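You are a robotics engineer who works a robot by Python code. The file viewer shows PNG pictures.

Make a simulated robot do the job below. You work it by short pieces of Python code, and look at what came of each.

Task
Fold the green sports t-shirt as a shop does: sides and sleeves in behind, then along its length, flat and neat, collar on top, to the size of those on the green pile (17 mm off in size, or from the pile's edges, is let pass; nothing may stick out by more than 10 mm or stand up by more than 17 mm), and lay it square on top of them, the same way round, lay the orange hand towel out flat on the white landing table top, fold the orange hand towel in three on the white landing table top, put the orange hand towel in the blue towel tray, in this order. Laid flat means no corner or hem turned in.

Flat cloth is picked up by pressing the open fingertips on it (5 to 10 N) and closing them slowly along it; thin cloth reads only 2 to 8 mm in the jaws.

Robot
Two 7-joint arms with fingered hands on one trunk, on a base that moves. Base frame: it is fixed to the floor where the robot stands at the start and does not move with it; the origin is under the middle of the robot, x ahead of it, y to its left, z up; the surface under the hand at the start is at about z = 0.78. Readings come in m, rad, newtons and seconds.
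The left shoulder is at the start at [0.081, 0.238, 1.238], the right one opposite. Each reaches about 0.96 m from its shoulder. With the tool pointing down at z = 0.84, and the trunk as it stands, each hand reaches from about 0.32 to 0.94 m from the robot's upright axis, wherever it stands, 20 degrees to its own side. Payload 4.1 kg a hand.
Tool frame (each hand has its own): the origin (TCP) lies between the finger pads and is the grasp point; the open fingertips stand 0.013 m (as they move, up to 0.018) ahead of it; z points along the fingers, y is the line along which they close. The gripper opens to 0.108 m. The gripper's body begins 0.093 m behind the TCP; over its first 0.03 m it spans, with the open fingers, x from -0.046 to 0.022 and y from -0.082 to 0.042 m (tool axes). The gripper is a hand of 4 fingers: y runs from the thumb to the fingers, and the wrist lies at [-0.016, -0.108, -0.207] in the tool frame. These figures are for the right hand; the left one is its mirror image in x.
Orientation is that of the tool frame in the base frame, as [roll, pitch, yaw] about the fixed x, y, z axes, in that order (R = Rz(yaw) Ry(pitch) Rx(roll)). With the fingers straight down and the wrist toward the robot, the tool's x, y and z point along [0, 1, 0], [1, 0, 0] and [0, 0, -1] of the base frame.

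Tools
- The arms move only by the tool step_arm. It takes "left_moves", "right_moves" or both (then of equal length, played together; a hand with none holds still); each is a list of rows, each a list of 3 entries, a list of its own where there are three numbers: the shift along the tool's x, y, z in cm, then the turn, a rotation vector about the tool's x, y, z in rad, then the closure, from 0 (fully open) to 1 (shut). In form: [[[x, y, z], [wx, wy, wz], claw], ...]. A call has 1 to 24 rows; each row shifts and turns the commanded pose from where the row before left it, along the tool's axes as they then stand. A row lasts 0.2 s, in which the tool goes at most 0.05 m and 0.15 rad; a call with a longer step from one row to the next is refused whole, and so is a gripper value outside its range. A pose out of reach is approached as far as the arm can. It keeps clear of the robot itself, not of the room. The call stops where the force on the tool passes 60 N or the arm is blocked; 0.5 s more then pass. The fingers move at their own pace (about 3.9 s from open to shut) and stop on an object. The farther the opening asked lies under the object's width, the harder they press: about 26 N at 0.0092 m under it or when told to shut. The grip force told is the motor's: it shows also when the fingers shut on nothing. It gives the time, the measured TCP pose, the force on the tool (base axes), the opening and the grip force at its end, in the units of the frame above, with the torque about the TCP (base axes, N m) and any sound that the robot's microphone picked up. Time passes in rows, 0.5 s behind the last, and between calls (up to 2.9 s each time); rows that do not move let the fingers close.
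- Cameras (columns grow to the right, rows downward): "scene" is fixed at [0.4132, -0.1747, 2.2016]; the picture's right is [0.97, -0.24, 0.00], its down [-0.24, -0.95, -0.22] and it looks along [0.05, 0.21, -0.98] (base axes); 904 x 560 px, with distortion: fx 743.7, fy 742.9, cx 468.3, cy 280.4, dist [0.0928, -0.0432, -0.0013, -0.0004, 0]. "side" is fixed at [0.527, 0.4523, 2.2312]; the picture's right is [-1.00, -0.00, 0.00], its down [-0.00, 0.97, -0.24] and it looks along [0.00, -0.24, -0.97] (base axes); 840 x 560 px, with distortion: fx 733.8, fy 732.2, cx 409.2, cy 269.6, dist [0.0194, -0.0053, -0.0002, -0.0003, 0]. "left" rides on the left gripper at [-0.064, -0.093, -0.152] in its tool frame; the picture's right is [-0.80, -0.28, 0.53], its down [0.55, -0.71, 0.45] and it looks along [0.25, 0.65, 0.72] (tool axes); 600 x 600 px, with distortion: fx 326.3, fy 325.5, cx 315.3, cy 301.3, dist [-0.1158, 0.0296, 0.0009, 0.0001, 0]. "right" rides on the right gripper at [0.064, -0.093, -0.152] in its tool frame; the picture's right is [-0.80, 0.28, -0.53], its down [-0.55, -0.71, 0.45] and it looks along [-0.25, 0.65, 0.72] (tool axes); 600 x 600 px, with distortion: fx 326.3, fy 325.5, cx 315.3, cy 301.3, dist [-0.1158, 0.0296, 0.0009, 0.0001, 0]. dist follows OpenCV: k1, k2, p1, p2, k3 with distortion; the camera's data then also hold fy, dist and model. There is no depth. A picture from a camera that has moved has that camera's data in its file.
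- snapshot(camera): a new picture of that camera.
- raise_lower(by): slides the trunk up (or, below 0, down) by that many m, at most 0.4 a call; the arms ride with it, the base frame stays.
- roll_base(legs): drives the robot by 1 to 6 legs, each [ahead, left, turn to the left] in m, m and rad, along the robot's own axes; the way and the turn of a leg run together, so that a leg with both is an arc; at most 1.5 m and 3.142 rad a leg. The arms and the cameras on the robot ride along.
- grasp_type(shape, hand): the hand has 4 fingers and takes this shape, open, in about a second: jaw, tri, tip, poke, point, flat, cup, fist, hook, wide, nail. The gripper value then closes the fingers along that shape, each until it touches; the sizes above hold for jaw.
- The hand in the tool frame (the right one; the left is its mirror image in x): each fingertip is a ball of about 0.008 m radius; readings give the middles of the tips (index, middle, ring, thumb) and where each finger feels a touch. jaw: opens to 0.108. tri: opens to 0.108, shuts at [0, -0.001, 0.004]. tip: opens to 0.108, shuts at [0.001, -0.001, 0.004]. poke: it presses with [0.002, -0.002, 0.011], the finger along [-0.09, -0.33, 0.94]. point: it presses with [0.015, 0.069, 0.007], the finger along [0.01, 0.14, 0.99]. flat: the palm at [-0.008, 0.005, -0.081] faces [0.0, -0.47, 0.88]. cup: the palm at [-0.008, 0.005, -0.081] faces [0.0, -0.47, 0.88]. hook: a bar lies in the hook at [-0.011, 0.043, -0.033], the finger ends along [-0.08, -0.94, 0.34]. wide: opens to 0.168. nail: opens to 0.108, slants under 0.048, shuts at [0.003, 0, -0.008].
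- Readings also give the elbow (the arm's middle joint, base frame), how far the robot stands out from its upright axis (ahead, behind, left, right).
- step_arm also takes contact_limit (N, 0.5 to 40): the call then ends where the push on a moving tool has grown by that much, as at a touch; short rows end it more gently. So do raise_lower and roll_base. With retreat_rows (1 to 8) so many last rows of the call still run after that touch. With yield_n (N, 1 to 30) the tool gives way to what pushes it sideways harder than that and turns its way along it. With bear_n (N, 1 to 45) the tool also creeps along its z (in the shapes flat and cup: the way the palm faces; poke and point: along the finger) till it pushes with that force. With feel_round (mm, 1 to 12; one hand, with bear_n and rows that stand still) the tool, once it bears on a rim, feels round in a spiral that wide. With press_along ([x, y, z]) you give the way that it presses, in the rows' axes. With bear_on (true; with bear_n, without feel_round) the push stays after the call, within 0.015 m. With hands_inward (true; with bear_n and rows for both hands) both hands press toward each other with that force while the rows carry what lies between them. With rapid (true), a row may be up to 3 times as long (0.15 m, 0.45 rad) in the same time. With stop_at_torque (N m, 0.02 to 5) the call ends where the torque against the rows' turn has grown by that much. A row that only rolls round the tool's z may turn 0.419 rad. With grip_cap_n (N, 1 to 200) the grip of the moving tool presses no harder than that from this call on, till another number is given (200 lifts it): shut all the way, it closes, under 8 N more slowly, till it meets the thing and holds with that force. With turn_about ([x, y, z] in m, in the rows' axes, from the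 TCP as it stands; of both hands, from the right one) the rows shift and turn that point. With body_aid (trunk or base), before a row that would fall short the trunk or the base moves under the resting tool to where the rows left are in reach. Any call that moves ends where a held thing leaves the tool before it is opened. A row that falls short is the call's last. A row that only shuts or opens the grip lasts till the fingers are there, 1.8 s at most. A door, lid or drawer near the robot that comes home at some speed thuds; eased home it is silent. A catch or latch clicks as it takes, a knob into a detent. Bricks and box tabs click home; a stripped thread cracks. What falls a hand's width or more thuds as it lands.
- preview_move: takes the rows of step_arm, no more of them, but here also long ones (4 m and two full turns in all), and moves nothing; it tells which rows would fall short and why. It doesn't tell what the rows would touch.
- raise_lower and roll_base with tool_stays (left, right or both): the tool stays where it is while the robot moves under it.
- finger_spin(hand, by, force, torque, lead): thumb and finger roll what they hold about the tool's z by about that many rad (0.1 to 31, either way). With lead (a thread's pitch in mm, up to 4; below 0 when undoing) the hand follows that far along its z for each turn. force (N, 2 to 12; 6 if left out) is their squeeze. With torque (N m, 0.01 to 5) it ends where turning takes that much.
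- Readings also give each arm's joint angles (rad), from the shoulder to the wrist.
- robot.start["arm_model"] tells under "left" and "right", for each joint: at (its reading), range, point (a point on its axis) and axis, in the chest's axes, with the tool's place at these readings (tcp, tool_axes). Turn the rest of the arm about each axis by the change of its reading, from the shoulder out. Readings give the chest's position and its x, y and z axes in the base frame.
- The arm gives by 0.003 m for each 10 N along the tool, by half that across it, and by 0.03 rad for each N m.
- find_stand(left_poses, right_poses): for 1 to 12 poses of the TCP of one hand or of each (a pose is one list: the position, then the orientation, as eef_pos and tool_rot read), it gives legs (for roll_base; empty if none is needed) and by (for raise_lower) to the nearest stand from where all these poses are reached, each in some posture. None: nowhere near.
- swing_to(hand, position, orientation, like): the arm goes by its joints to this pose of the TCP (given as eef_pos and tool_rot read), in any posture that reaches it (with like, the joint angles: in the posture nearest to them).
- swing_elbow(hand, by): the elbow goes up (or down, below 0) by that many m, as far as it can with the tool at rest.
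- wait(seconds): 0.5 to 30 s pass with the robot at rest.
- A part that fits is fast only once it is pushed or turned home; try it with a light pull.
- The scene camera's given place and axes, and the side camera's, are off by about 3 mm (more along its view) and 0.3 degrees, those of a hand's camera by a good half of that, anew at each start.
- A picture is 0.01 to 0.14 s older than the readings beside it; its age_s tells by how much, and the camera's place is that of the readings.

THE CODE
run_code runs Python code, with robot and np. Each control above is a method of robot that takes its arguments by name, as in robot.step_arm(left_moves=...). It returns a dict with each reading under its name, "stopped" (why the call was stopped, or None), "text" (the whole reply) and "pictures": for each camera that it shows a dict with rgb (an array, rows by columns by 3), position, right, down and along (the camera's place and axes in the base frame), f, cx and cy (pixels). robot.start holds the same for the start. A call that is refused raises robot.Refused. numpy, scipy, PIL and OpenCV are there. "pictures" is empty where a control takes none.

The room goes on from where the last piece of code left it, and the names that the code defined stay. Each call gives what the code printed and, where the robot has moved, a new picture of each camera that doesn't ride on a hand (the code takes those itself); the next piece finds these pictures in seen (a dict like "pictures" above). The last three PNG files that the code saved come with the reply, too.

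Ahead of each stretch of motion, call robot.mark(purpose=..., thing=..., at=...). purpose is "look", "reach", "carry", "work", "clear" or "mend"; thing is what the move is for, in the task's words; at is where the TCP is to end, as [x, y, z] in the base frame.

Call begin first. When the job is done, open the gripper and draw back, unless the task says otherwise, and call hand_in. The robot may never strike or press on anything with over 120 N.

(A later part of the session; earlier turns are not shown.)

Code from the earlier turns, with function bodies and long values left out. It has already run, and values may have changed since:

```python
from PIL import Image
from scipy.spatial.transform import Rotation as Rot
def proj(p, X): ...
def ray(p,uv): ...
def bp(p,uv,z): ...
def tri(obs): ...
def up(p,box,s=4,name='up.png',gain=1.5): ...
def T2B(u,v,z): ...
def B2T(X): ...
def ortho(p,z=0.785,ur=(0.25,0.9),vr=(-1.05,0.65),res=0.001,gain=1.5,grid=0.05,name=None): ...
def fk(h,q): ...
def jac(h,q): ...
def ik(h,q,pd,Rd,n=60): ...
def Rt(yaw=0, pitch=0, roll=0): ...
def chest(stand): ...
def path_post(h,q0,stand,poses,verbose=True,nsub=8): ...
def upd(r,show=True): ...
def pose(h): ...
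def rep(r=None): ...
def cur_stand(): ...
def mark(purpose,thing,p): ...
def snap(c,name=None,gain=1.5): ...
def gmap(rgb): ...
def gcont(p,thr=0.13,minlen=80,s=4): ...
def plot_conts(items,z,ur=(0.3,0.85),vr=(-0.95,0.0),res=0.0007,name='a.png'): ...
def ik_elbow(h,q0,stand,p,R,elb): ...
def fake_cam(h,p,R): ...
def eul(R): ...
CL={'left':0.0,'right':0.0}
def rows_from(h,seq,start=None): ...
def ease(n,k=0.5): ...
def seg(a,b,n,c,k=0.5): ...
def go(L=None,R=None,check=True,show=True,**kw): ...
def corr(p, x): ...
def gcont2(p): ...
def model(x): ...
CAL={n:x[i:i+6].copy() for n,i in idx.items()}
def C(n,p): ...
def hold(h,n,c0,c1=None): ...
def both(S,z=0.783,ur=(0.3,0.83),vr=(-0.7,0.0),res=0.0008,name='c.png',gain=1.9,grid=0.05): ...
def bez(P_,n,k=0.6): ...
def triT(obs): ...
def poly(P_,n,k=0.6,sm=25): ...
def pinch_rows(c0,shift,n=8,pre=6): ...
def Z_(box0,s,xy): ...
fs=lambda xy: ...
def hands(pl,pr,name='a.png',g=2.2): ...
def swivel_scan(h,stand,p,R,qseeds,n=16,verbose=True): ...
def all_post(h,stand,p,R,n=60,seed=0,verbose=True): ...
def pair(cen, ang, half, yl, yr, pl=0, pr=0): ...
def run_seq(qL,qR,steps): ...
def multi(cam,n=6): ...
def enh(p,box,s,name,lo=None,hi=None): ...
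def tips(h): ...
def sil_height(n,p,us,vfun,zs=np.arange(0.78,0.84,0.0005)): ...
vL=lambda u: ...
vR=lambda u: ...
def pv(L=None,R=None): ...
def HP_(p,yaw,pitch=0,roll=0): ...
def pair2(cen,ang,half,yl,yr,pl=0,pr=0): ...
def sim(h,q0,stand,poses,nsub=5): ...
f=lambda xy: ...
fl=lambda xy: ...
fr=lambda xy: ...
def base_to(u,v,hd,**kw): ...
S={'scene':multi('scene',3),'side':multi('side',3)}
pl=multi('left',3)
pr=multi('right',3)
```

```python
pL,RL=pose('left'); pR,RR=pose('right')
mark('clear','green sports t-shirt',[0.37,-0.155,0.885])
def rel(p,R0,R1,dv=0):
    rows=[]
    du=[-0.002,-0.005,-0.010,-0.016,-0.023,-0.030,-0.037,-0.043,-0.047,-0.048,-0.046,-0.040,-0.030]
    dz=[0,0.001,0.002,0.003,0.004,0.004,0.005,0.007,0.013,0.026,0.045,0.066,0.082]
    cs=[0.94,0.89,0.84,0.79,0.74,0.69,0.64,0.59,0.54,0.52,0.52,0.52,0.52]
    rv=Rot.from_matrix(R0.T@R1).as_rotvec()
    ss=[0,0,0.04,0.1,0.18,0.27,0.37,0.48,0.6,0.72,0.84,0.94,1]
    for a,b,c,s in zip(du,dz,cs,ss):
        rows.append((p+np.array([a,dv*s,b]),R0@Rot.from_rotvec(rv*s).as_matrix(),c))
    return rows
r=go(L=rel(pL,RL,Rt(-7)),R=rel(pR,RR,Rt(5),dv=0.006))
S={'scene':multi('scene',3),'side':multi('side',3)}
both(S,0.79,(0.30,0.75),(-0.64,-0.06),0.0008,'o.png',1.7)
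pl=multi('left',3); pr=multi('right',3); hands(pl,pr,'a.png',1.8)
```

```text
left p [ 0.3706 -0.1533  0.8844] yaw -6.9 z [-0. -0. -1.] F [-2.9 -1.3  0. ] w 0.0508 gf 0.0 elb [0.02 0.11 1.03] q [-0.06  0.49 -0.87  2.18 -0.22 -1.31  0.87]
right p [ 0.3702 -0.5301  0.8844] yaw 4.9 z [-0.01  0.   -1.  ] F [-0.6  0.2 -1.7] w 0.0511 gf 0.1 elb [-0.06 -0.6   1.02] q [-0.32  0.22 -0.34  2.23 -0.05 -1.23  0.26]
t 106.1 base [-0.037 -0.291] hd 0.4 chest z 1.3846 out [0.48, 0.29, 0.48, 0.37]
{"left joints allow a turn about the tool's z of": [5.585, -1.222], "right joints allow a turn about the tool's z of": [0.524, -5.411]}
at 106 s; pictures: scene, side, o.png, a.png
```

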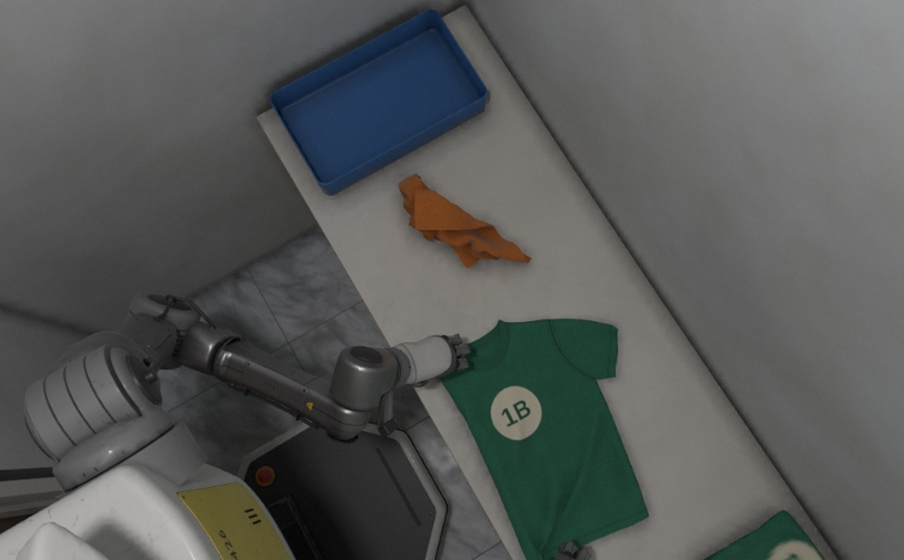

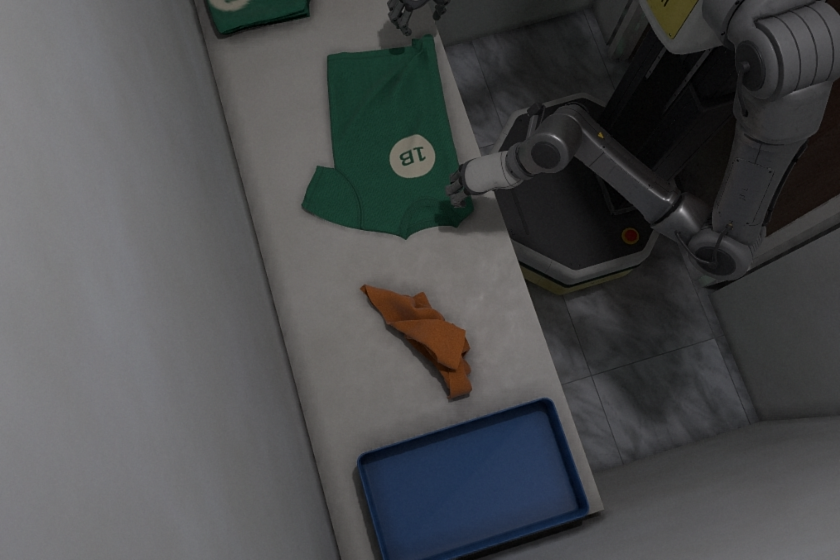

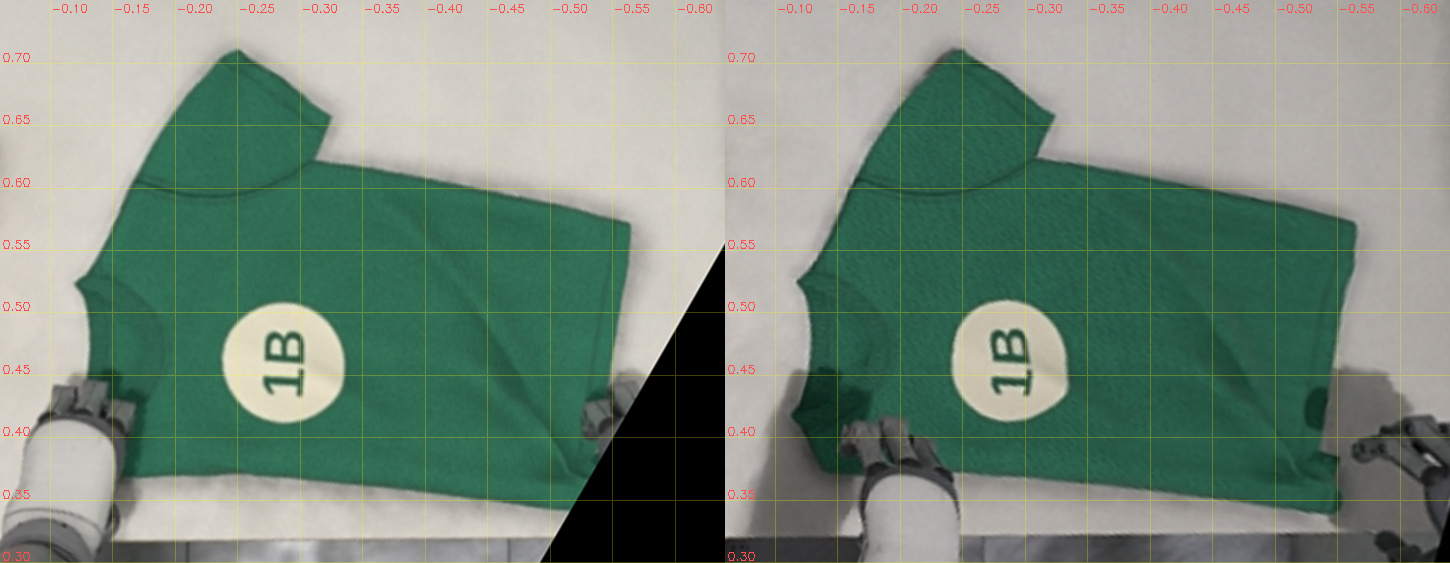

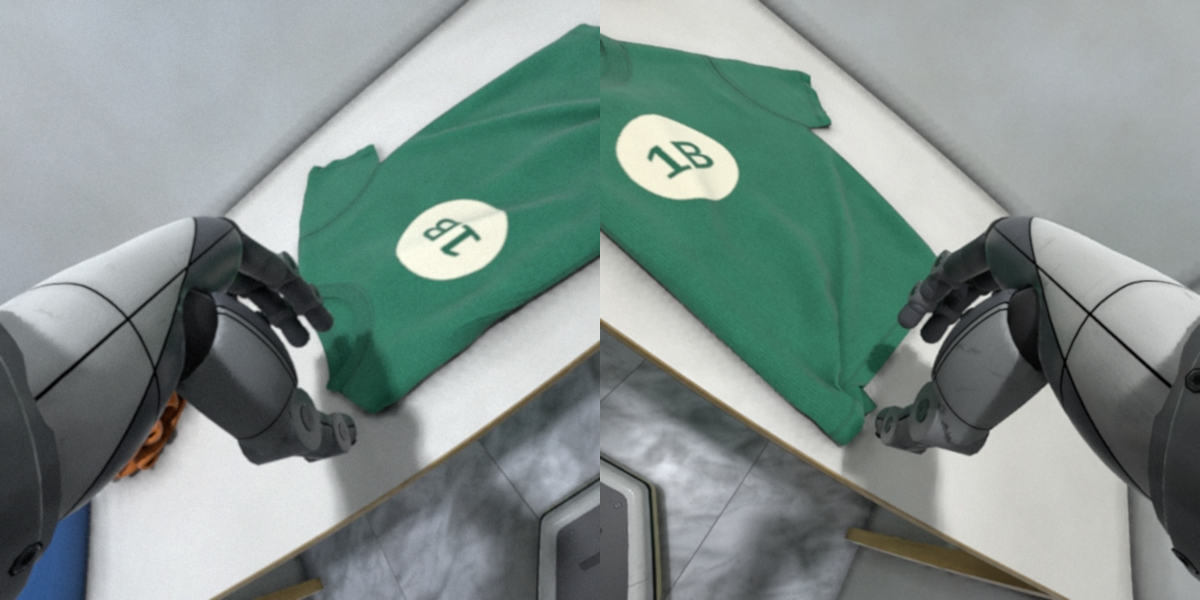

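```python
up(pr,(140,230,380,470),4,'a.png',2.4)
up(pl,(260,230,600,440),3,'b.png',2.4)
Image.fromarray(np.vstack([ortho(C('right',pr) if 'right' in CAL else pr,z=0.787,ur=(0.31,0.66),vr=(-0.62,-0.08),res=0.0007,gain=1.9),ortho(C('left',pl) if 'left' in CAL else pl,z=0.787,ur=(0.31,0.66),vr=(-0.62,-0.08),res=0.0007,gain=1.9)])).save('c.png')
```

```text
at 106 s; pictures: a.png, b.png, c.png
```

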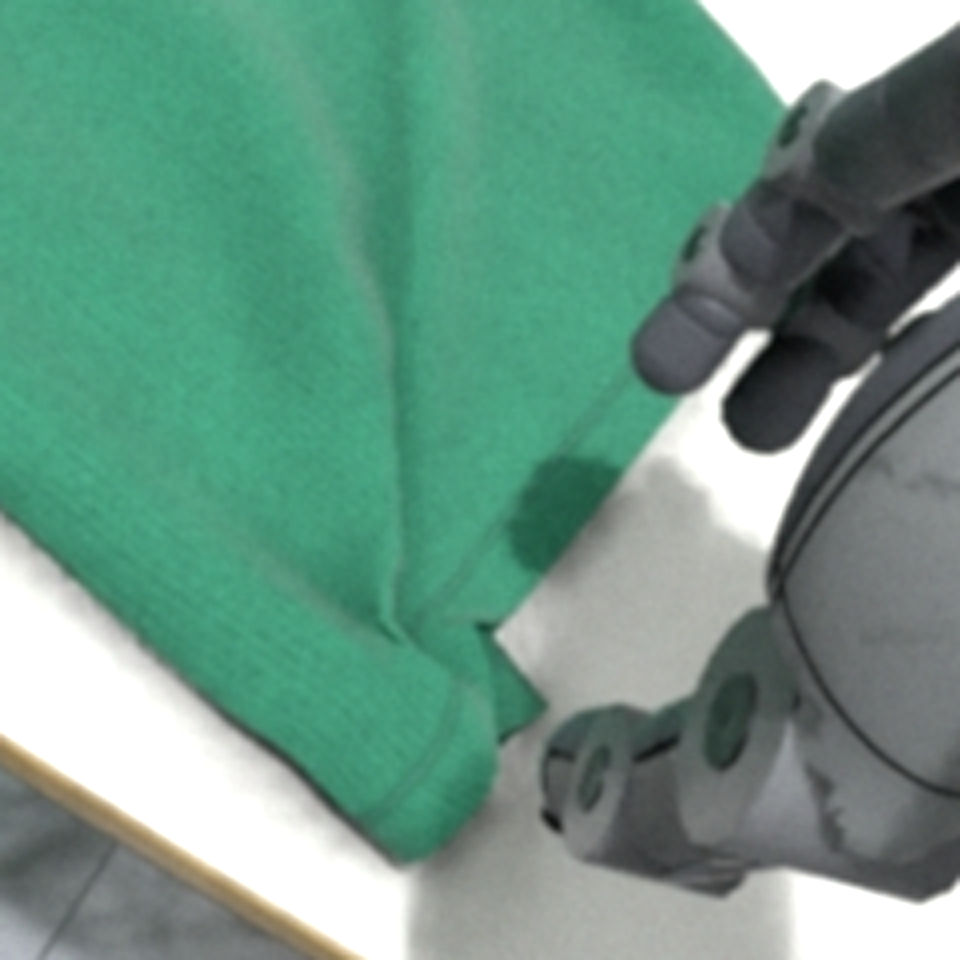

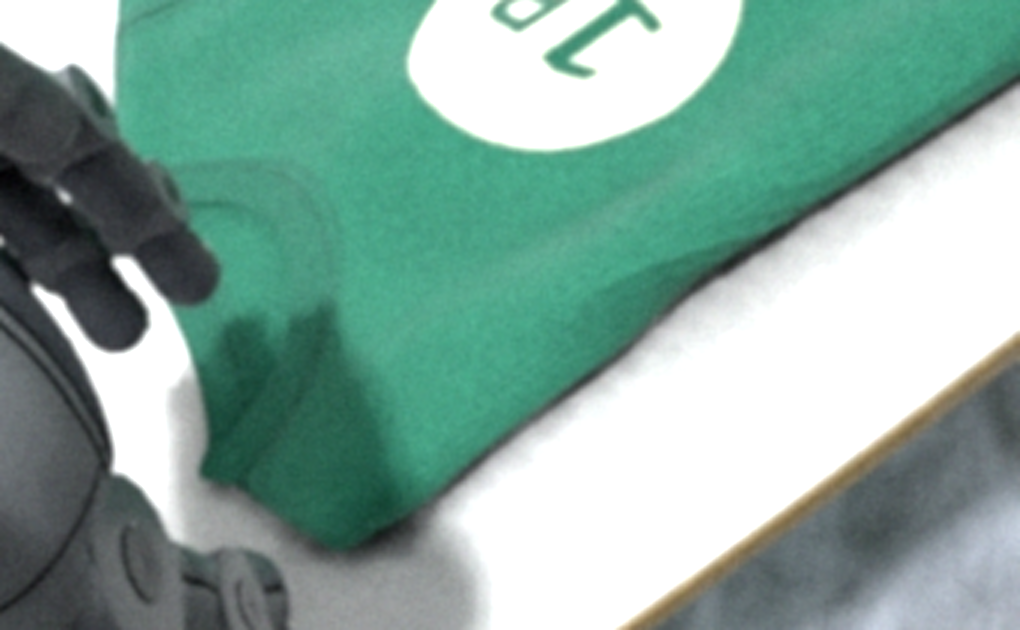

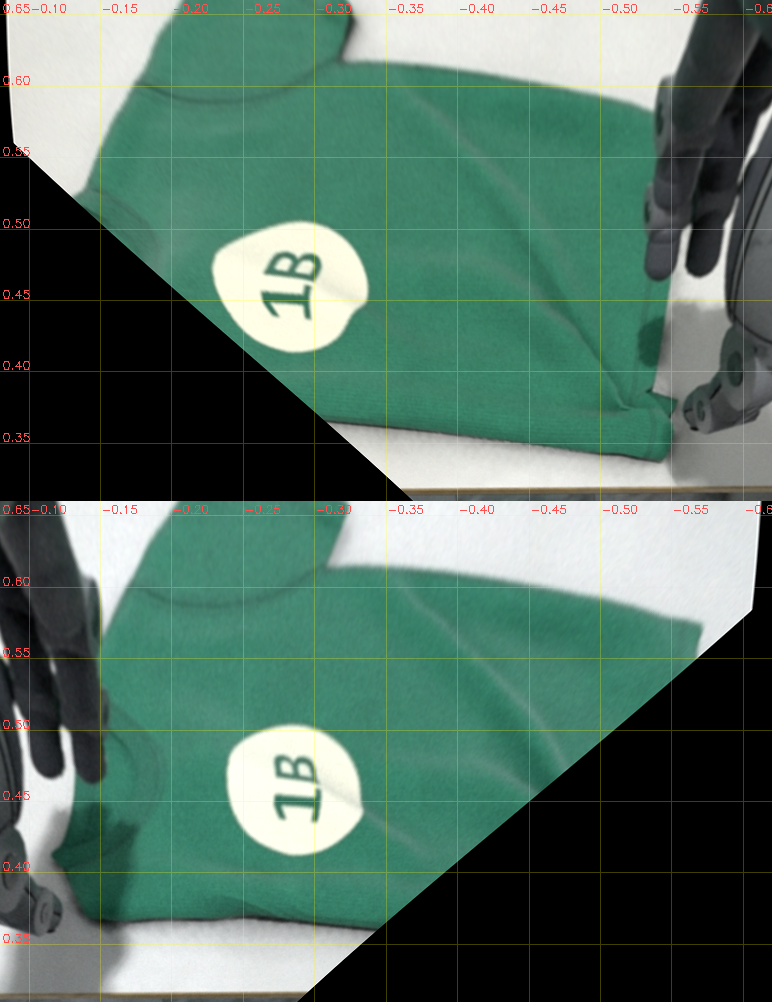

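```python
pL,RL=pose('left'); pR,RR=pose('right')
gL=np.array([0.562,-0.182,0.803]); gR=np.array([0.516,-0.533,0.803])
mark('reach','green sports t-shirt',gL)
def appr(p,R0,g,R1,n,c,up_=0.05):
    pts=bez([p,p*0.35+g*0.65+np.array([0,0,0.65*(p[2]-g[2])]),g+np.array([0,0,up_]),g],n,0.8)
    rv=Rot.from_matrix(R0.T@R1).as_rotvec(); s=np.minimum(1,ease(n,0.6)*1.25)
    return [(q,R0@Rot.from_rotvec(rv*a).as_matrix(),c) for q,a in zip(pts,s)]
r=go(L=appr(pL,RL,gL,Rt(-6),9,0.52),R=appr(pR,RR,gR,Rt(-9),9,0.52))
print(tips('left')); print(tips('right'))
pl=multi('left',2); pr=multi('right',2); hands(pl,pr,'a.png',1.8)
```

```text
left p [ 0.5615 -0.1833  0.8039] yaw -6.0 z [ 0. -0. -1.] F [-1.  -2.1  1.1] w 0.0508 gf 0.0 elb [0.18 0.04 1.04] q [ 0.31  0.31 -0.81  1.5  -0.04 -1.02  0.87]
right p [ 0.5158 -0.5333  0.8039] yaw -8.9 z [ 0. -0. -1.] F [ 1.3 -0.9 -0.4] w 0.0511 gf 0.0 elb [ 0.07 -0.6   1.01] q [ 0.02  0.22 -0.38  1.66 -0.17 -1.06  0.66]
t 108.5 base [-0.037 -0.291] hd 0.4 chest z 1.3846 out [0.67, 0.29, 0.41, 0.38]
{"left joints allow a turn about the tool's z of": [2.443, -1.222], "right joints allow a turn about the tool's z of": [0.873, -4.363]}
[[ 0.59342948 -0.19565944  0.80011344]
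 [ 0.59685138 -0.1774169   0.80021405]
 [ 0.59873863 -0.15941556  0.80301405]
 [ 0.52849188 -0.17728417  0.80088635]]
[[ 0.54970206 -0.52920103  0.79929928]
 [ 0.54719692 -0.54905255  0.79934143]
 [ 0.54429448 -0.56680762  0.80417703]
 [ 0.48150121 -0.5309551   0.8008828 ]]
at 109 s; pictures: scene, side, a.png
```

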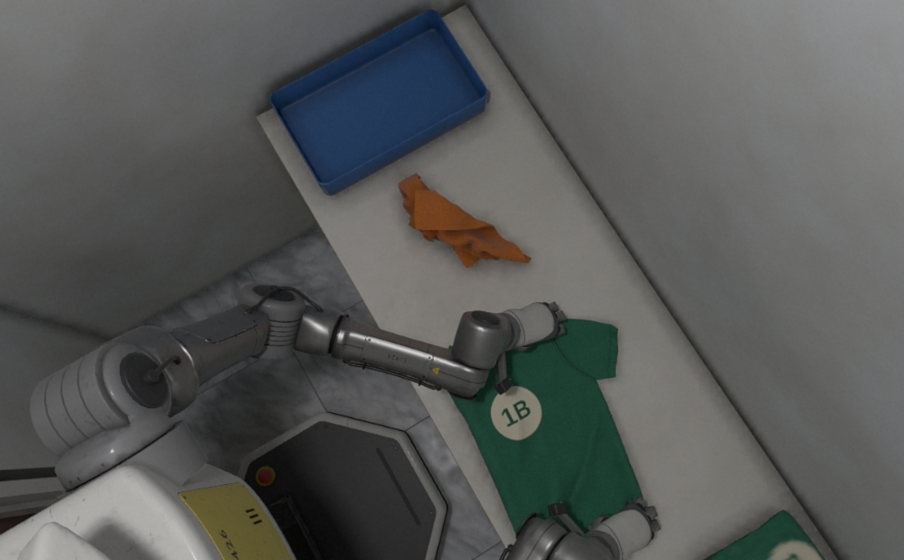

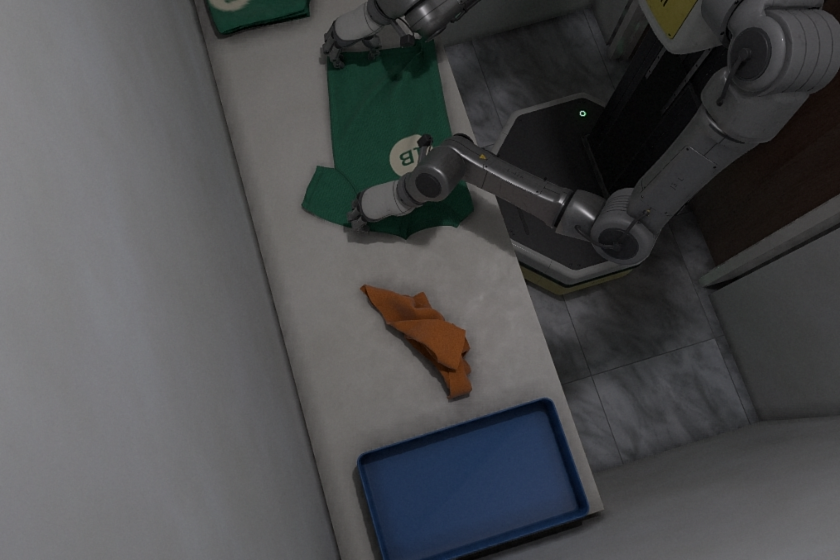

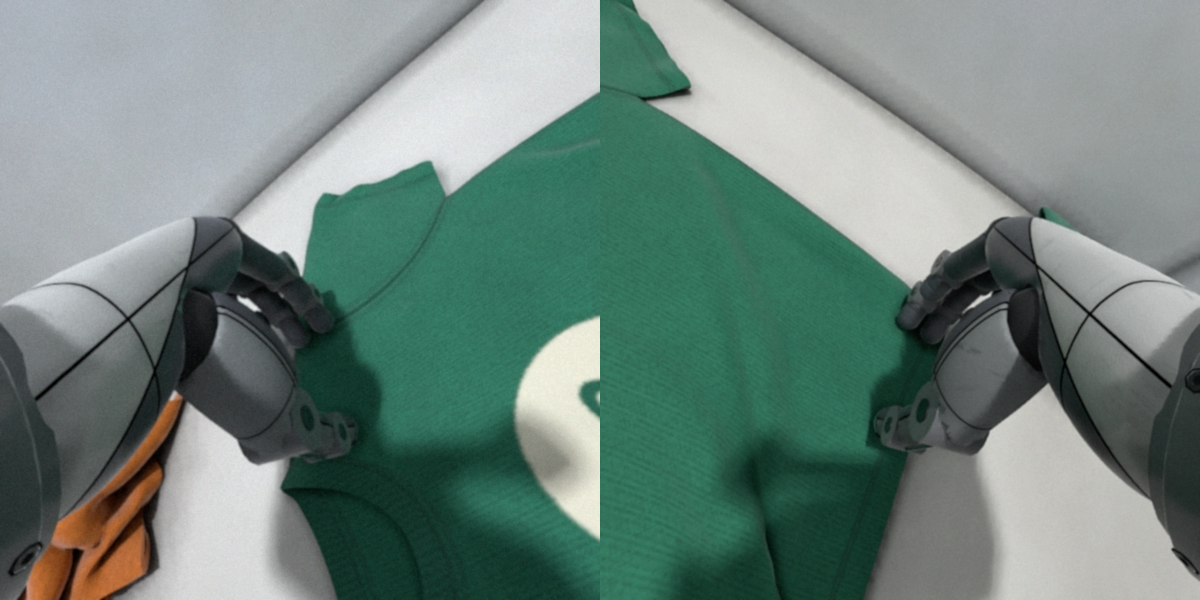

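```python
mark('work','green sports t-shirt',[0.538,-0.18,0.794])
rows=pinch_rows(0.52,-0.024,n=10,pre=5)
r=upd(robot.step_arm(left_moves=rows,right_moves=rows,bear_n=6))
CL['left']=CL['right']=1.0
print(r['text'][:900])
pl=multi('left',2); pr=multi('right',2); hands(pl,pr,'a.png',2.0)
```

```text
left p [ 0.5391 -0.1809  0.7935] yaw -6.0 z [ 0.01 -0.   -1.  ] F [-1.4  0.2  7.6] w 0.0088 gf 26.0 elb [0.15 0.04 1.03] q [ 0.26  0.31 -0.81  1.52 -0.09 -1.    0.88]
right p [ 0.4937 -0.5296  0.7936] yaw -9.1 z [ 0.01 -0.   -1.  ] F [ 1.9 -0.8  7.6] w 0.008 gf 26.0 elb [ 0.05 -0.6   1.01] q [-0.03  0.2  -0.39  1.68 -0.22 -1.02  0.67]
t 112.5 base [-0.037 -0.291] hd 0.4 chest z 1.3847 out [0.63, 0.29, 0.41, 0.38]
{'left_mean force': [0.04, -2.39, 7.76], 'right_mean force': [2.08, 0.95, 6.69], "left joints allow a turn about the tool's z of": [1.222, -1.047], "right joints allow a turn about the tool's z of": [0.873, -5.236]}
time: 112.5
left_eef_pos: [0.5683, -0.0194, 0.7935]
left_tool_rot: [3.133, 0.002, 1.756]
left_wrist_force: [-1.4, -0.2, 7.6]
left_mean force: [0.04, -2.39, 7.76]
left_ft_torque: [0.12, -0.49, 0.25]
left_gripper_width: 0.0088
left_grip_force: 26.0
left_shape: jaw
left_fingertips: [[-0.0079, 0.0132, 0.004], [0.0102, 0.0121, 0.0034], [0.0267, 0.0074, -0.0003], [-0.0025, -0.0022, -0.0018]]
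left_joint angles: [0.257, 0.311, -0.813, 1.524, -0.091, -1.0, 0.88]
left_elbow: [0.136, 0.081, 1.031]
right_eef_pos: [0.6244, -0.3665, 0.7936]
right_tool_rot: [3.131, 0.0, 1.702]
right_wrist_force: [2.0, -0.2, 7.6]
right_mean force: [2.08, 0.95, 6.69]
right_ft_torque: [-0.2, -0.08, -0.2]
right_gripper_width: 0.008
right_grip_force: 26.0
right_shape: jaw
right_fingertips: [[0.0109, 0.0108, 0.0039], [-0.0096, 0.0129, 0.0042], [-0.0278, 0.0071, -0.0003], [0.0023, -0.0045, 0.0013]]
right_joint angles: [-0.031
at 113 s; pictures: scene, side, a.png
```

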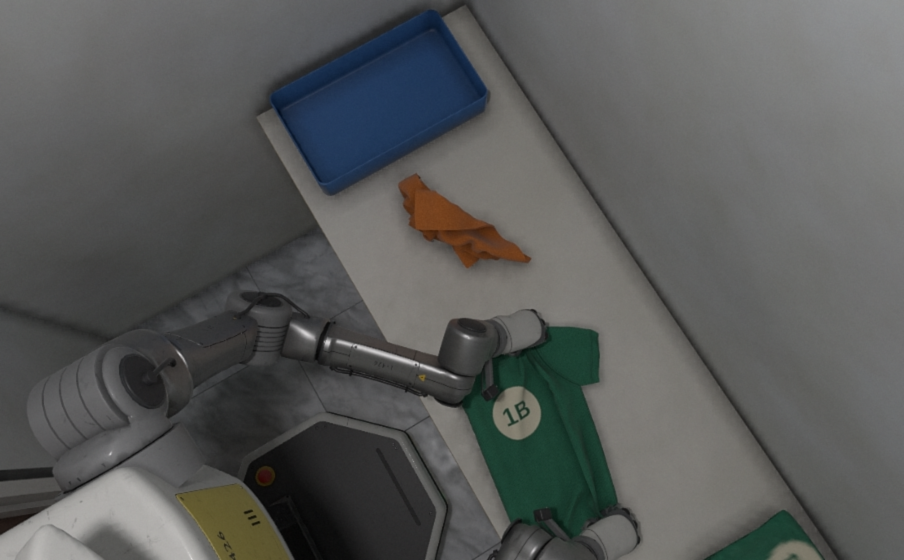

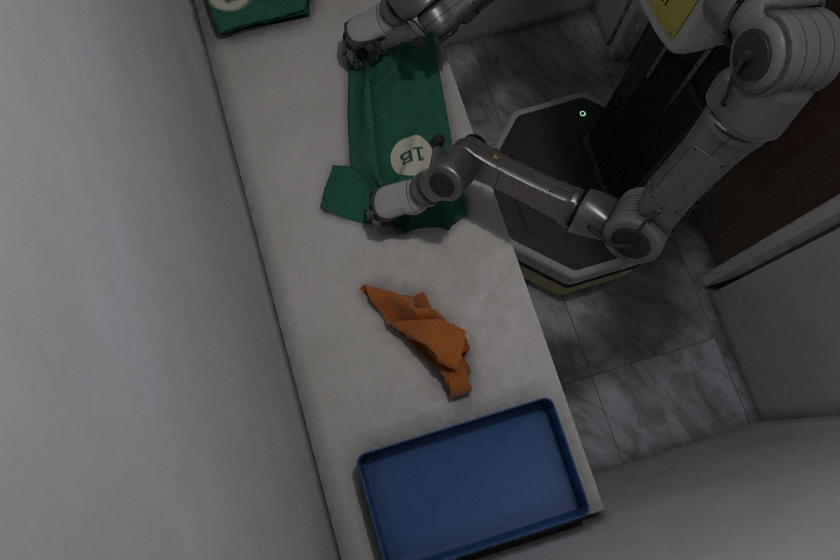

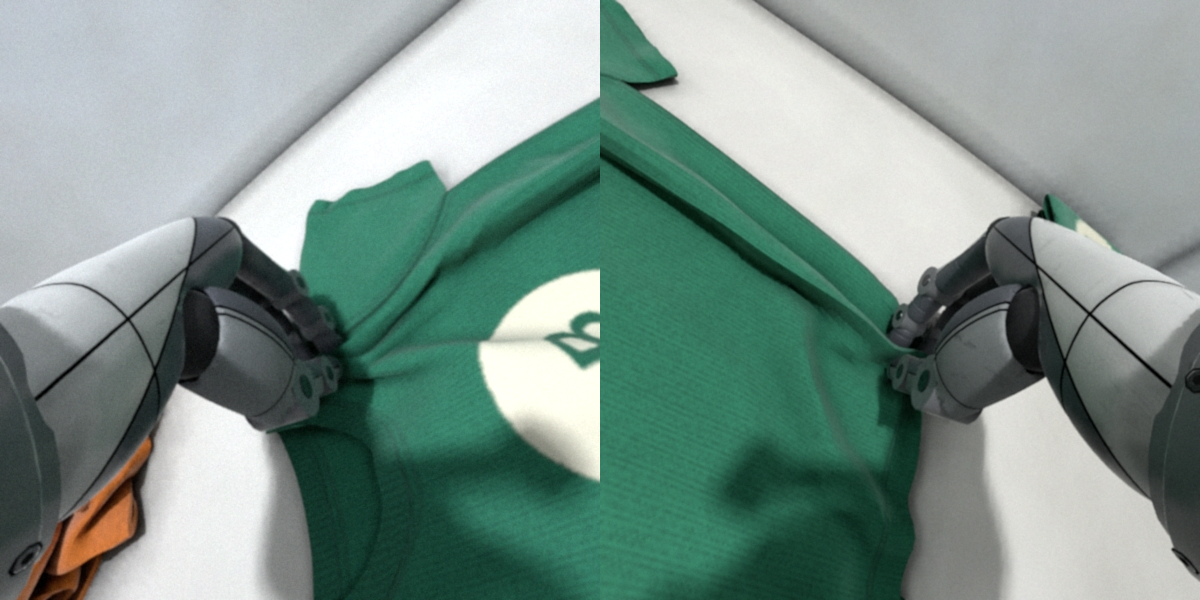

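```python
pL,RL=pose('left'); pR,RR=pose('right')
nn=np.array([np.cos(np.radians(-7.5)),np.sin(np.radians(-7.5)),0]); tt=np.array([-nn[1],nn[0],0]) # tt toward the left
rL,rR=0.163,0.146
cL=pL-nn*rL; cR=pR-nn*rR; cL[2]=cR[2]=0.794
print(cL,cR)
n=13
angs=np.radians(88)*ease(n,0.7)
Lr=[(cL+nn*rL*np.cos(a)*(1-0.04*np.sin(2*a))+np.array([0,0,1])*0.165*np.sin(a)*(1-0.04*np.sin(2*a))+tt*0.002*min(1,a*3),Rt(-6),1.0) for a in angs]
Rr=[(cR+nn*rR*np.cos(a)*(1-0.04*np.sin(2*a))+np.array([0,0,1])*0.146*np.sin(a)*(1-0.04*np.sin(2*a))-tt*0.002*min(1,a*3),Rt(-9),1.0) for a in angs]
mark('work','green sports t-shirt',Lr[-1][0])
r=go(L=Lr,R=Rr)
pl=multi('left',2); pr=multi('right',2); hands(pl,pr,'a.png',2.0)
S={'scene':multi('scene',3),'side':multi('side',3)}
both(S,0.79,(0.28,0.65),(-0.64,-0.06),0.0008,'o.png',1.7)
```

```text
[ 0.37746685 -0.15967239  0.794     ] [ 0.34892088 -0.51055222  0.794     ]
left p [ 0.3842 -0.1578  0.9549] yaw -6.2 z [-0.01  0.   -1.  ] F [-2.5 -2.3  0.2] w 0.0049 gf 26.2 elb [0.07 0.1  1.03] q [ 0.04  0.46 -0.85  2.33 -0.15 -1.56  0.83]
right p [ 0.3538 -0.5135  0.9362] yaw -9.0 z [-0.01  0.   -1.  ] F [ 1.6  0.4 -1.3] w 0.0046 gf 25.8 elb [-0.05 -0.6   1.02] q [-0.29  0.23 -0.49  2.35 -0.29 -1.46  0.59]
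t 116.4 base [-0.037 -0.291] hd 0.4 chest z 1.3851 out [0.48, 0.29, 0.47, 0.38]
{"left joints allow a turn about the tool's z of": [5.585, -1.047], "right joints allow a turn about the tool's z of": [0.698, -5.585]}
at 117 s; pictures: scene, side, a.png, o.png
```

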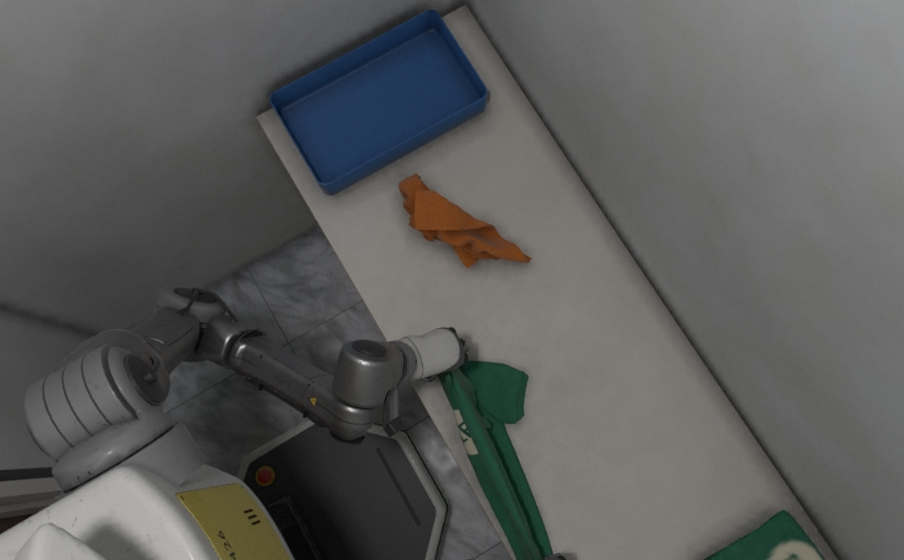

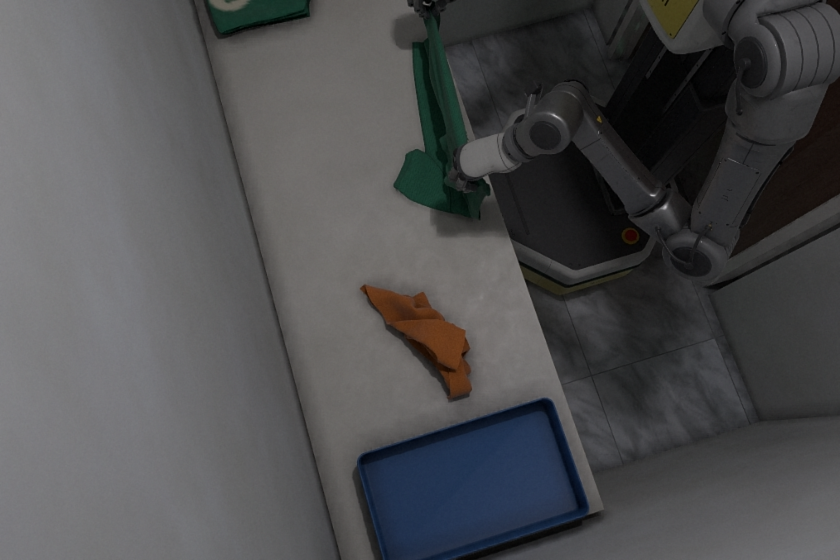

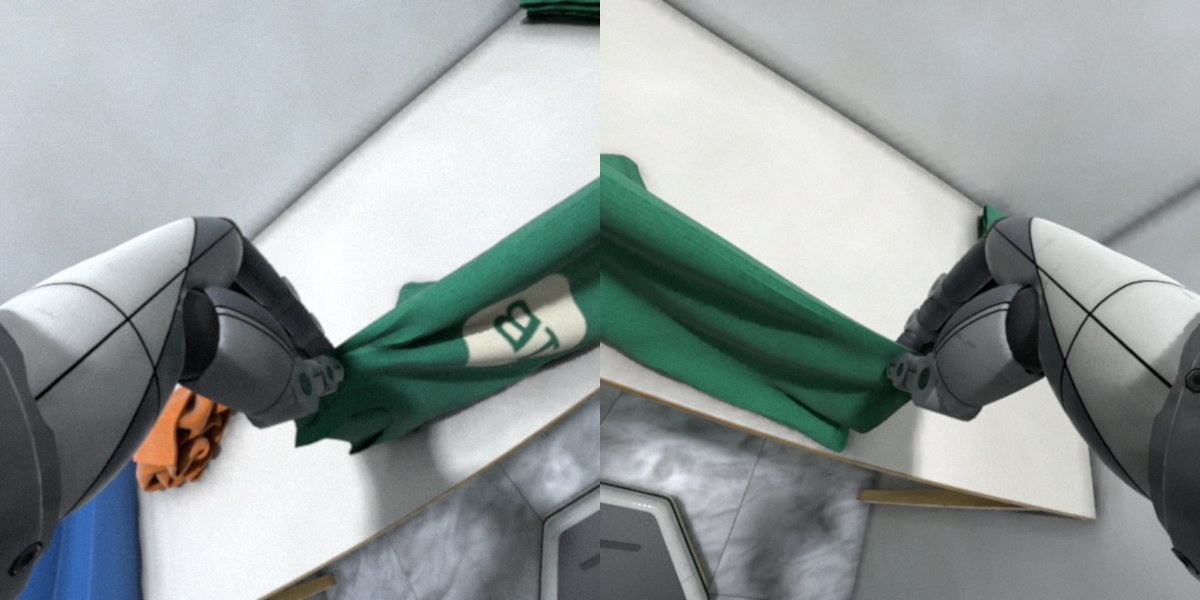

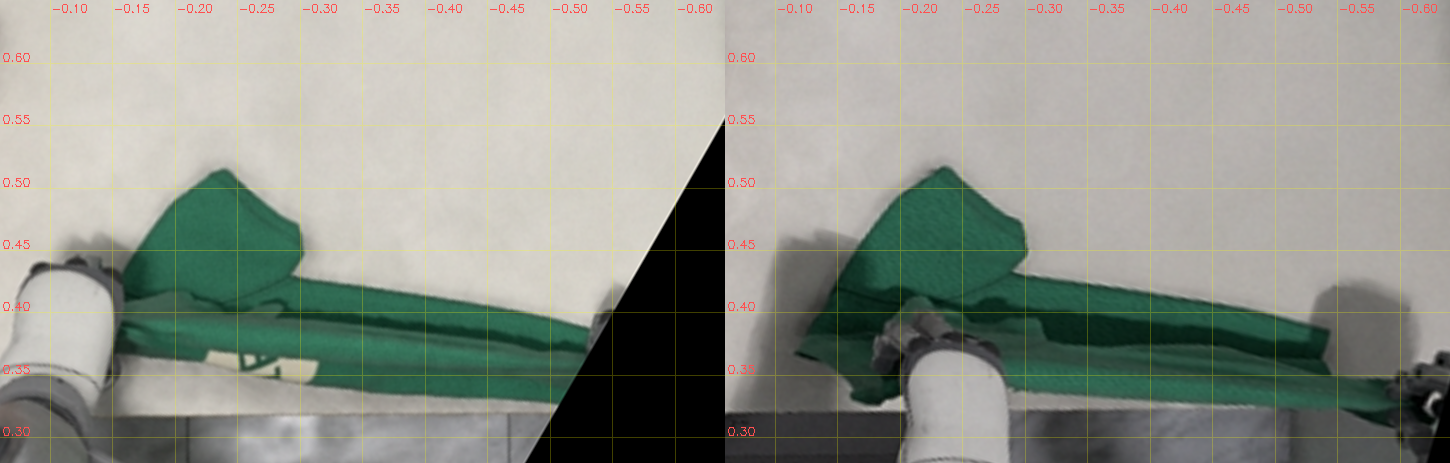

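```python
S={'scene':multi('scene',6),'side':multi('side',6)}
up(S['scene'],(420,320,570,470),6,'a.png',3.0)
up(S['side'],(380,80,510,230),6,'b.png',3.4)
```

```text
at 117 s; pictures: a.png, b.png
```

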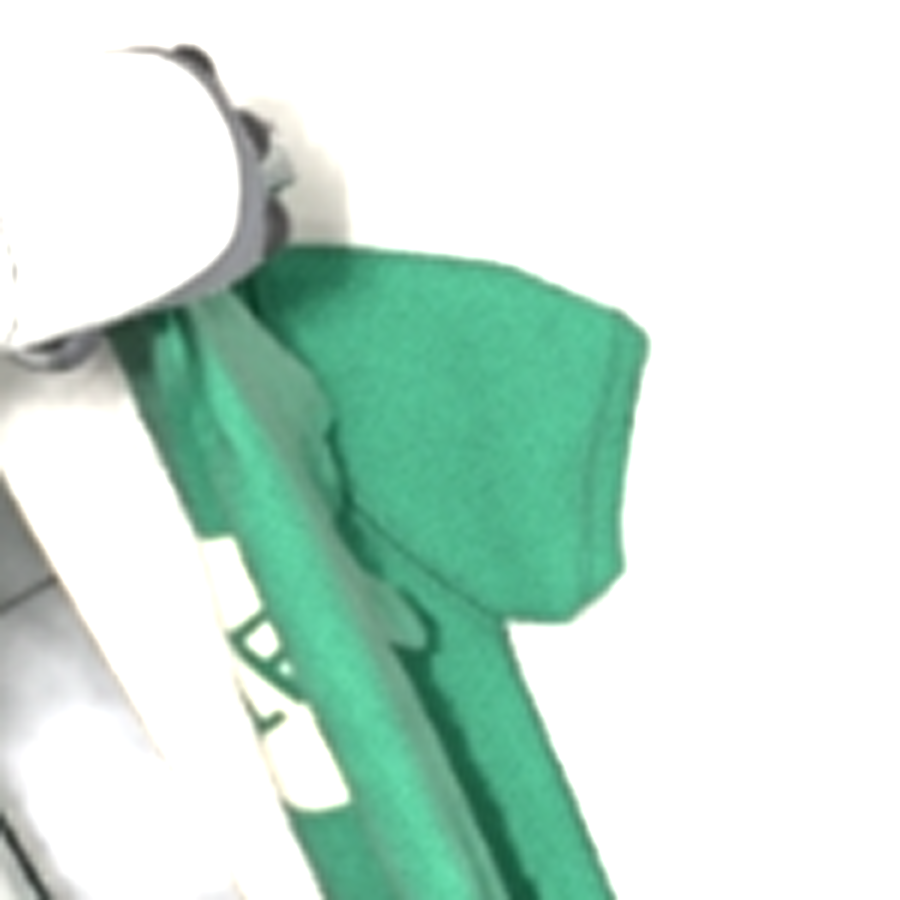

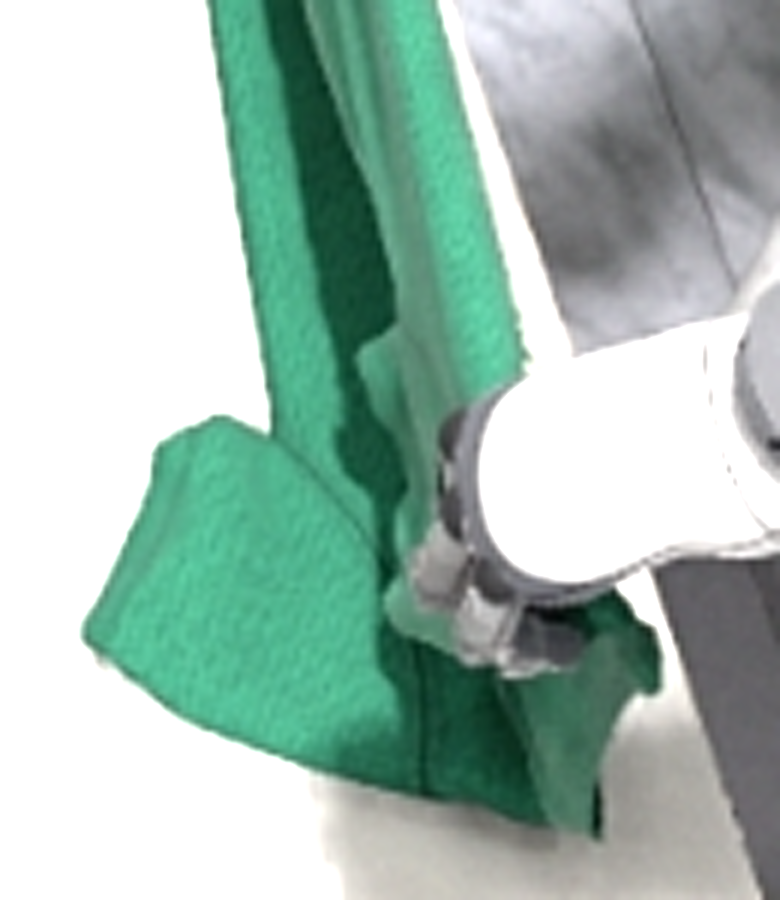

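```python
print(triT([('scene',S['scene'],(475,386.7)),('side',S['side'],(444.7,181.7))]))
print(triT([('scene',S['scene'],(491.3,426.7)),('side',S['side'],(439.7,138.3))]))
print(triT([('scene',S['scene'],(527.8,377)),('side',S['side'],(394,185.5))]))
for X in [(0.41,-0.23,0.79),(0.41,-0.23,0.82),(0.41,-0.23,0.85)]:
    print(X,proj(C('scene',S['scene']),T2B(*X)),proj(C('side',S['side']),T2B(*X)))
up(S['scene'],(450,355,510,440),11,'a.png',3.0)
up(S['side'],(425,125,475,205),11,'b.png',3.4)
```

```text
(array([ 0.4161, -0.2078,  0.8097]), [array([-0.8,  0.1]), array([-0.7, -0.1])])
(array([ 0.4039, -0.2864,  0.8478]), [array([-0.4,  0. ]), array([-0.4, -0.1])])
(array([ 0.5148, -0.2413,  0.7752]), [array([-0.5,  0. ]), array([-0.5, -0.1])])
(0.41, -0.23, 0.79) [477.29947236 399.46821768] [443.26478351 174.52700977]
(0.41, -0.23, 0.82) [477.52109876 398.45601112] [443.93510326 169.19211762]
(0.41, -0.23, 0.85) [477.75235892 397.39985239] [444.63209724 163.64509206]
at 117 s; pictures: a.png, b.png
```

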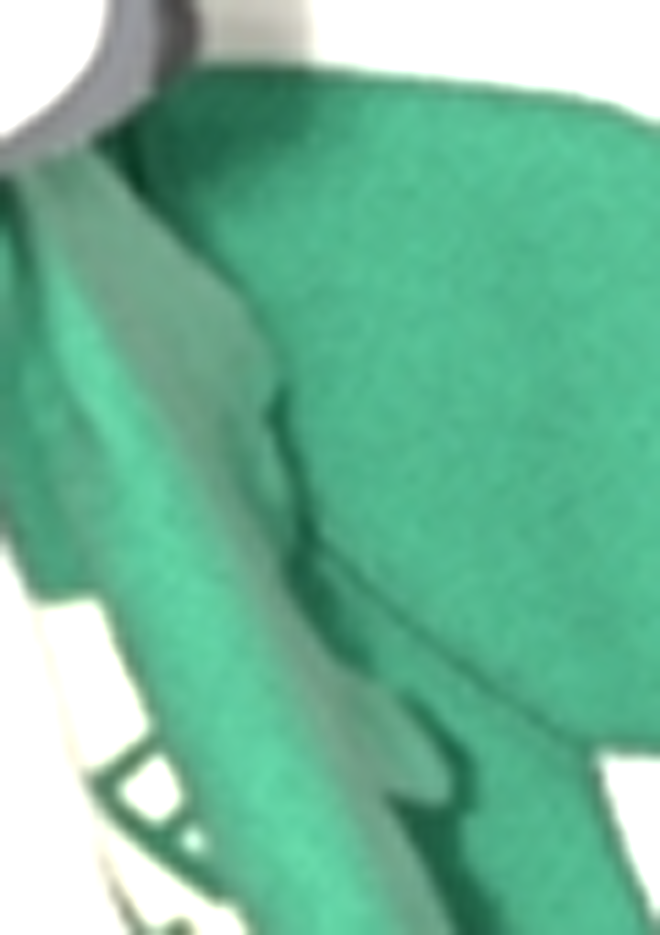

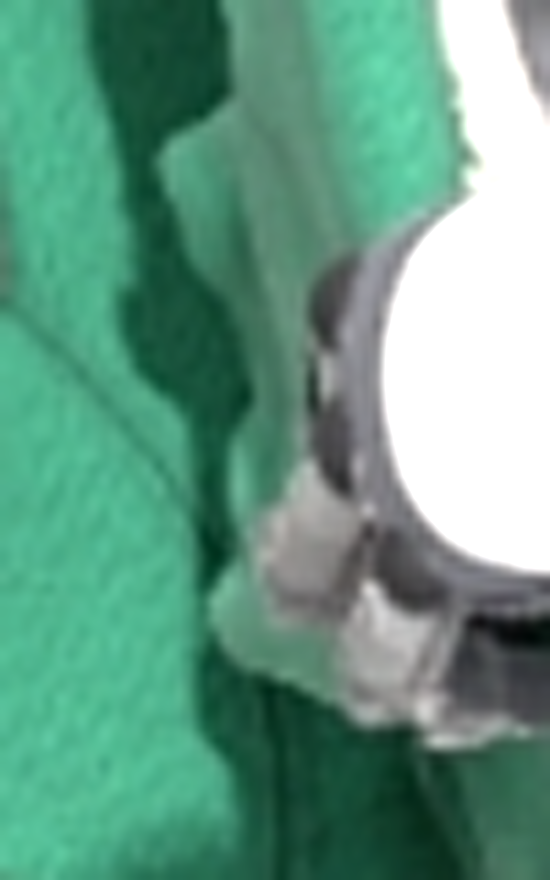

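```python
WL=[(0.006,0.955),(-0.012,0.942),(-0.005,0.927),(0.028,0.913),(0.062,0.874),(0.088,0.841),(0.128,0.821),(0.167,0.806)]
WR=[(0.005,0.936),(-0.008,0.927),(-0.003,0.914),(0.025,0.902),(0.056,0.867),(0.080,0.837),(0.118,0.818),(0.156,0.804)]
W=[[a[0],a[1],0,b[0],b[1]] for a,b in zip(WL,WR)]
Q=poly(W,20,0.35,sm=12)
Lr=[(np.r_[(cL+nn*q[0]+tt*0.002)[:2],q[1]],Rt(-6),1.0) for q in Q]
Rr=[(np.r_[(cR+nn*q[3]-tt*0.002)[:2],q[4]],Rt(-9),1.0) for q in Q]
print(np.round(Q,3))
mark('work','green sports t-shirt',Lr[-1][0])
r=go(L=Lr,R=Rr)
pl=multi('left',2); pr=multi('right',2); hands(pl,pr,'a.png',2.0)
S={'scene':multi('scene',3),'side':multi('side',3)}
both(S,0.79,(0.28,0.65),(-0.64,-0.06),0.0008,'o.png',1.7)
```

```text
[[-0.001  0.95   0.    -0.     0.932]
 [-0.008  0.944  0.    -0.005  0.928]
 [-0.008  0.933  0.    -0.005  0.92 ]
 [ 0.     0.925  0.     0.001  0.912]
 [ 0.012  0.92   0.     0.011  0.908]
 [ 0.024  0.914  0.     0.022  0.903]
 [ 0.035  0.905  0.     0.031  0.895]
 [ 0.044  0.894  0.     0.04   0.885]
 [ 0.054  0.883  0.     0.049  0.875]
 [ 0.064  0.872  0.     0.058  0.865]
 [ 0.073  0.86   0.     0.066  0.854]
 [ 0.082  0.848  0.     0.075  0.844]
 [ 0.093  0.839  0.     0.085  0.835]
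 [ 0.105  0.832  0.     0.097  0.829]
 [ 0.117  0.826  0.     0.108  0.823]
 [ 0.129  0.821  0.     0.119  0.818]
 [ 0.14   0.817  0.     0.129  0.814]
 [ 0.15   0.813  0.     0.139  0.81 ]
 [ 0.159  0.809  0.     0.148  0.807]
 [ 0.167  0.806  0.     0.156  0.804]]
left p [ 0.5426 -0.1798  0.8061] yaw -5.7 z [-0. -0. -1.] F [-1.5 -2.4  0.8] w 0.0049 gf 25.7 elb [0.16 0.04 1.03] q [ 0.27  0.32 -0.82  1.56 -0.06 -1.05  0.88]
right p [ 0.5035 -0.5332  0.8038] yaw -8.9 z [-0. -0. -1.] F [ 0.2  0.  -1.3] w 0.0046 gf 25.8 elb [ 0.06 -0.6   1.01] q [-0.    0.22 -0.39  1.69 -0.18 -1.07  0.66]
t 121.3 base [-0.037 -0.291] hd 0.4 chest z 1.385 out [0.64, 0.29, 0.42, 0.38]
{"left joints allow a turn about the tool's z of": [3.84, -1.047], "right joints allow a turn about the tool's z of": [0.873, -5.236]}
at 121 s; pictures: scene, side, a.png, o.png
```

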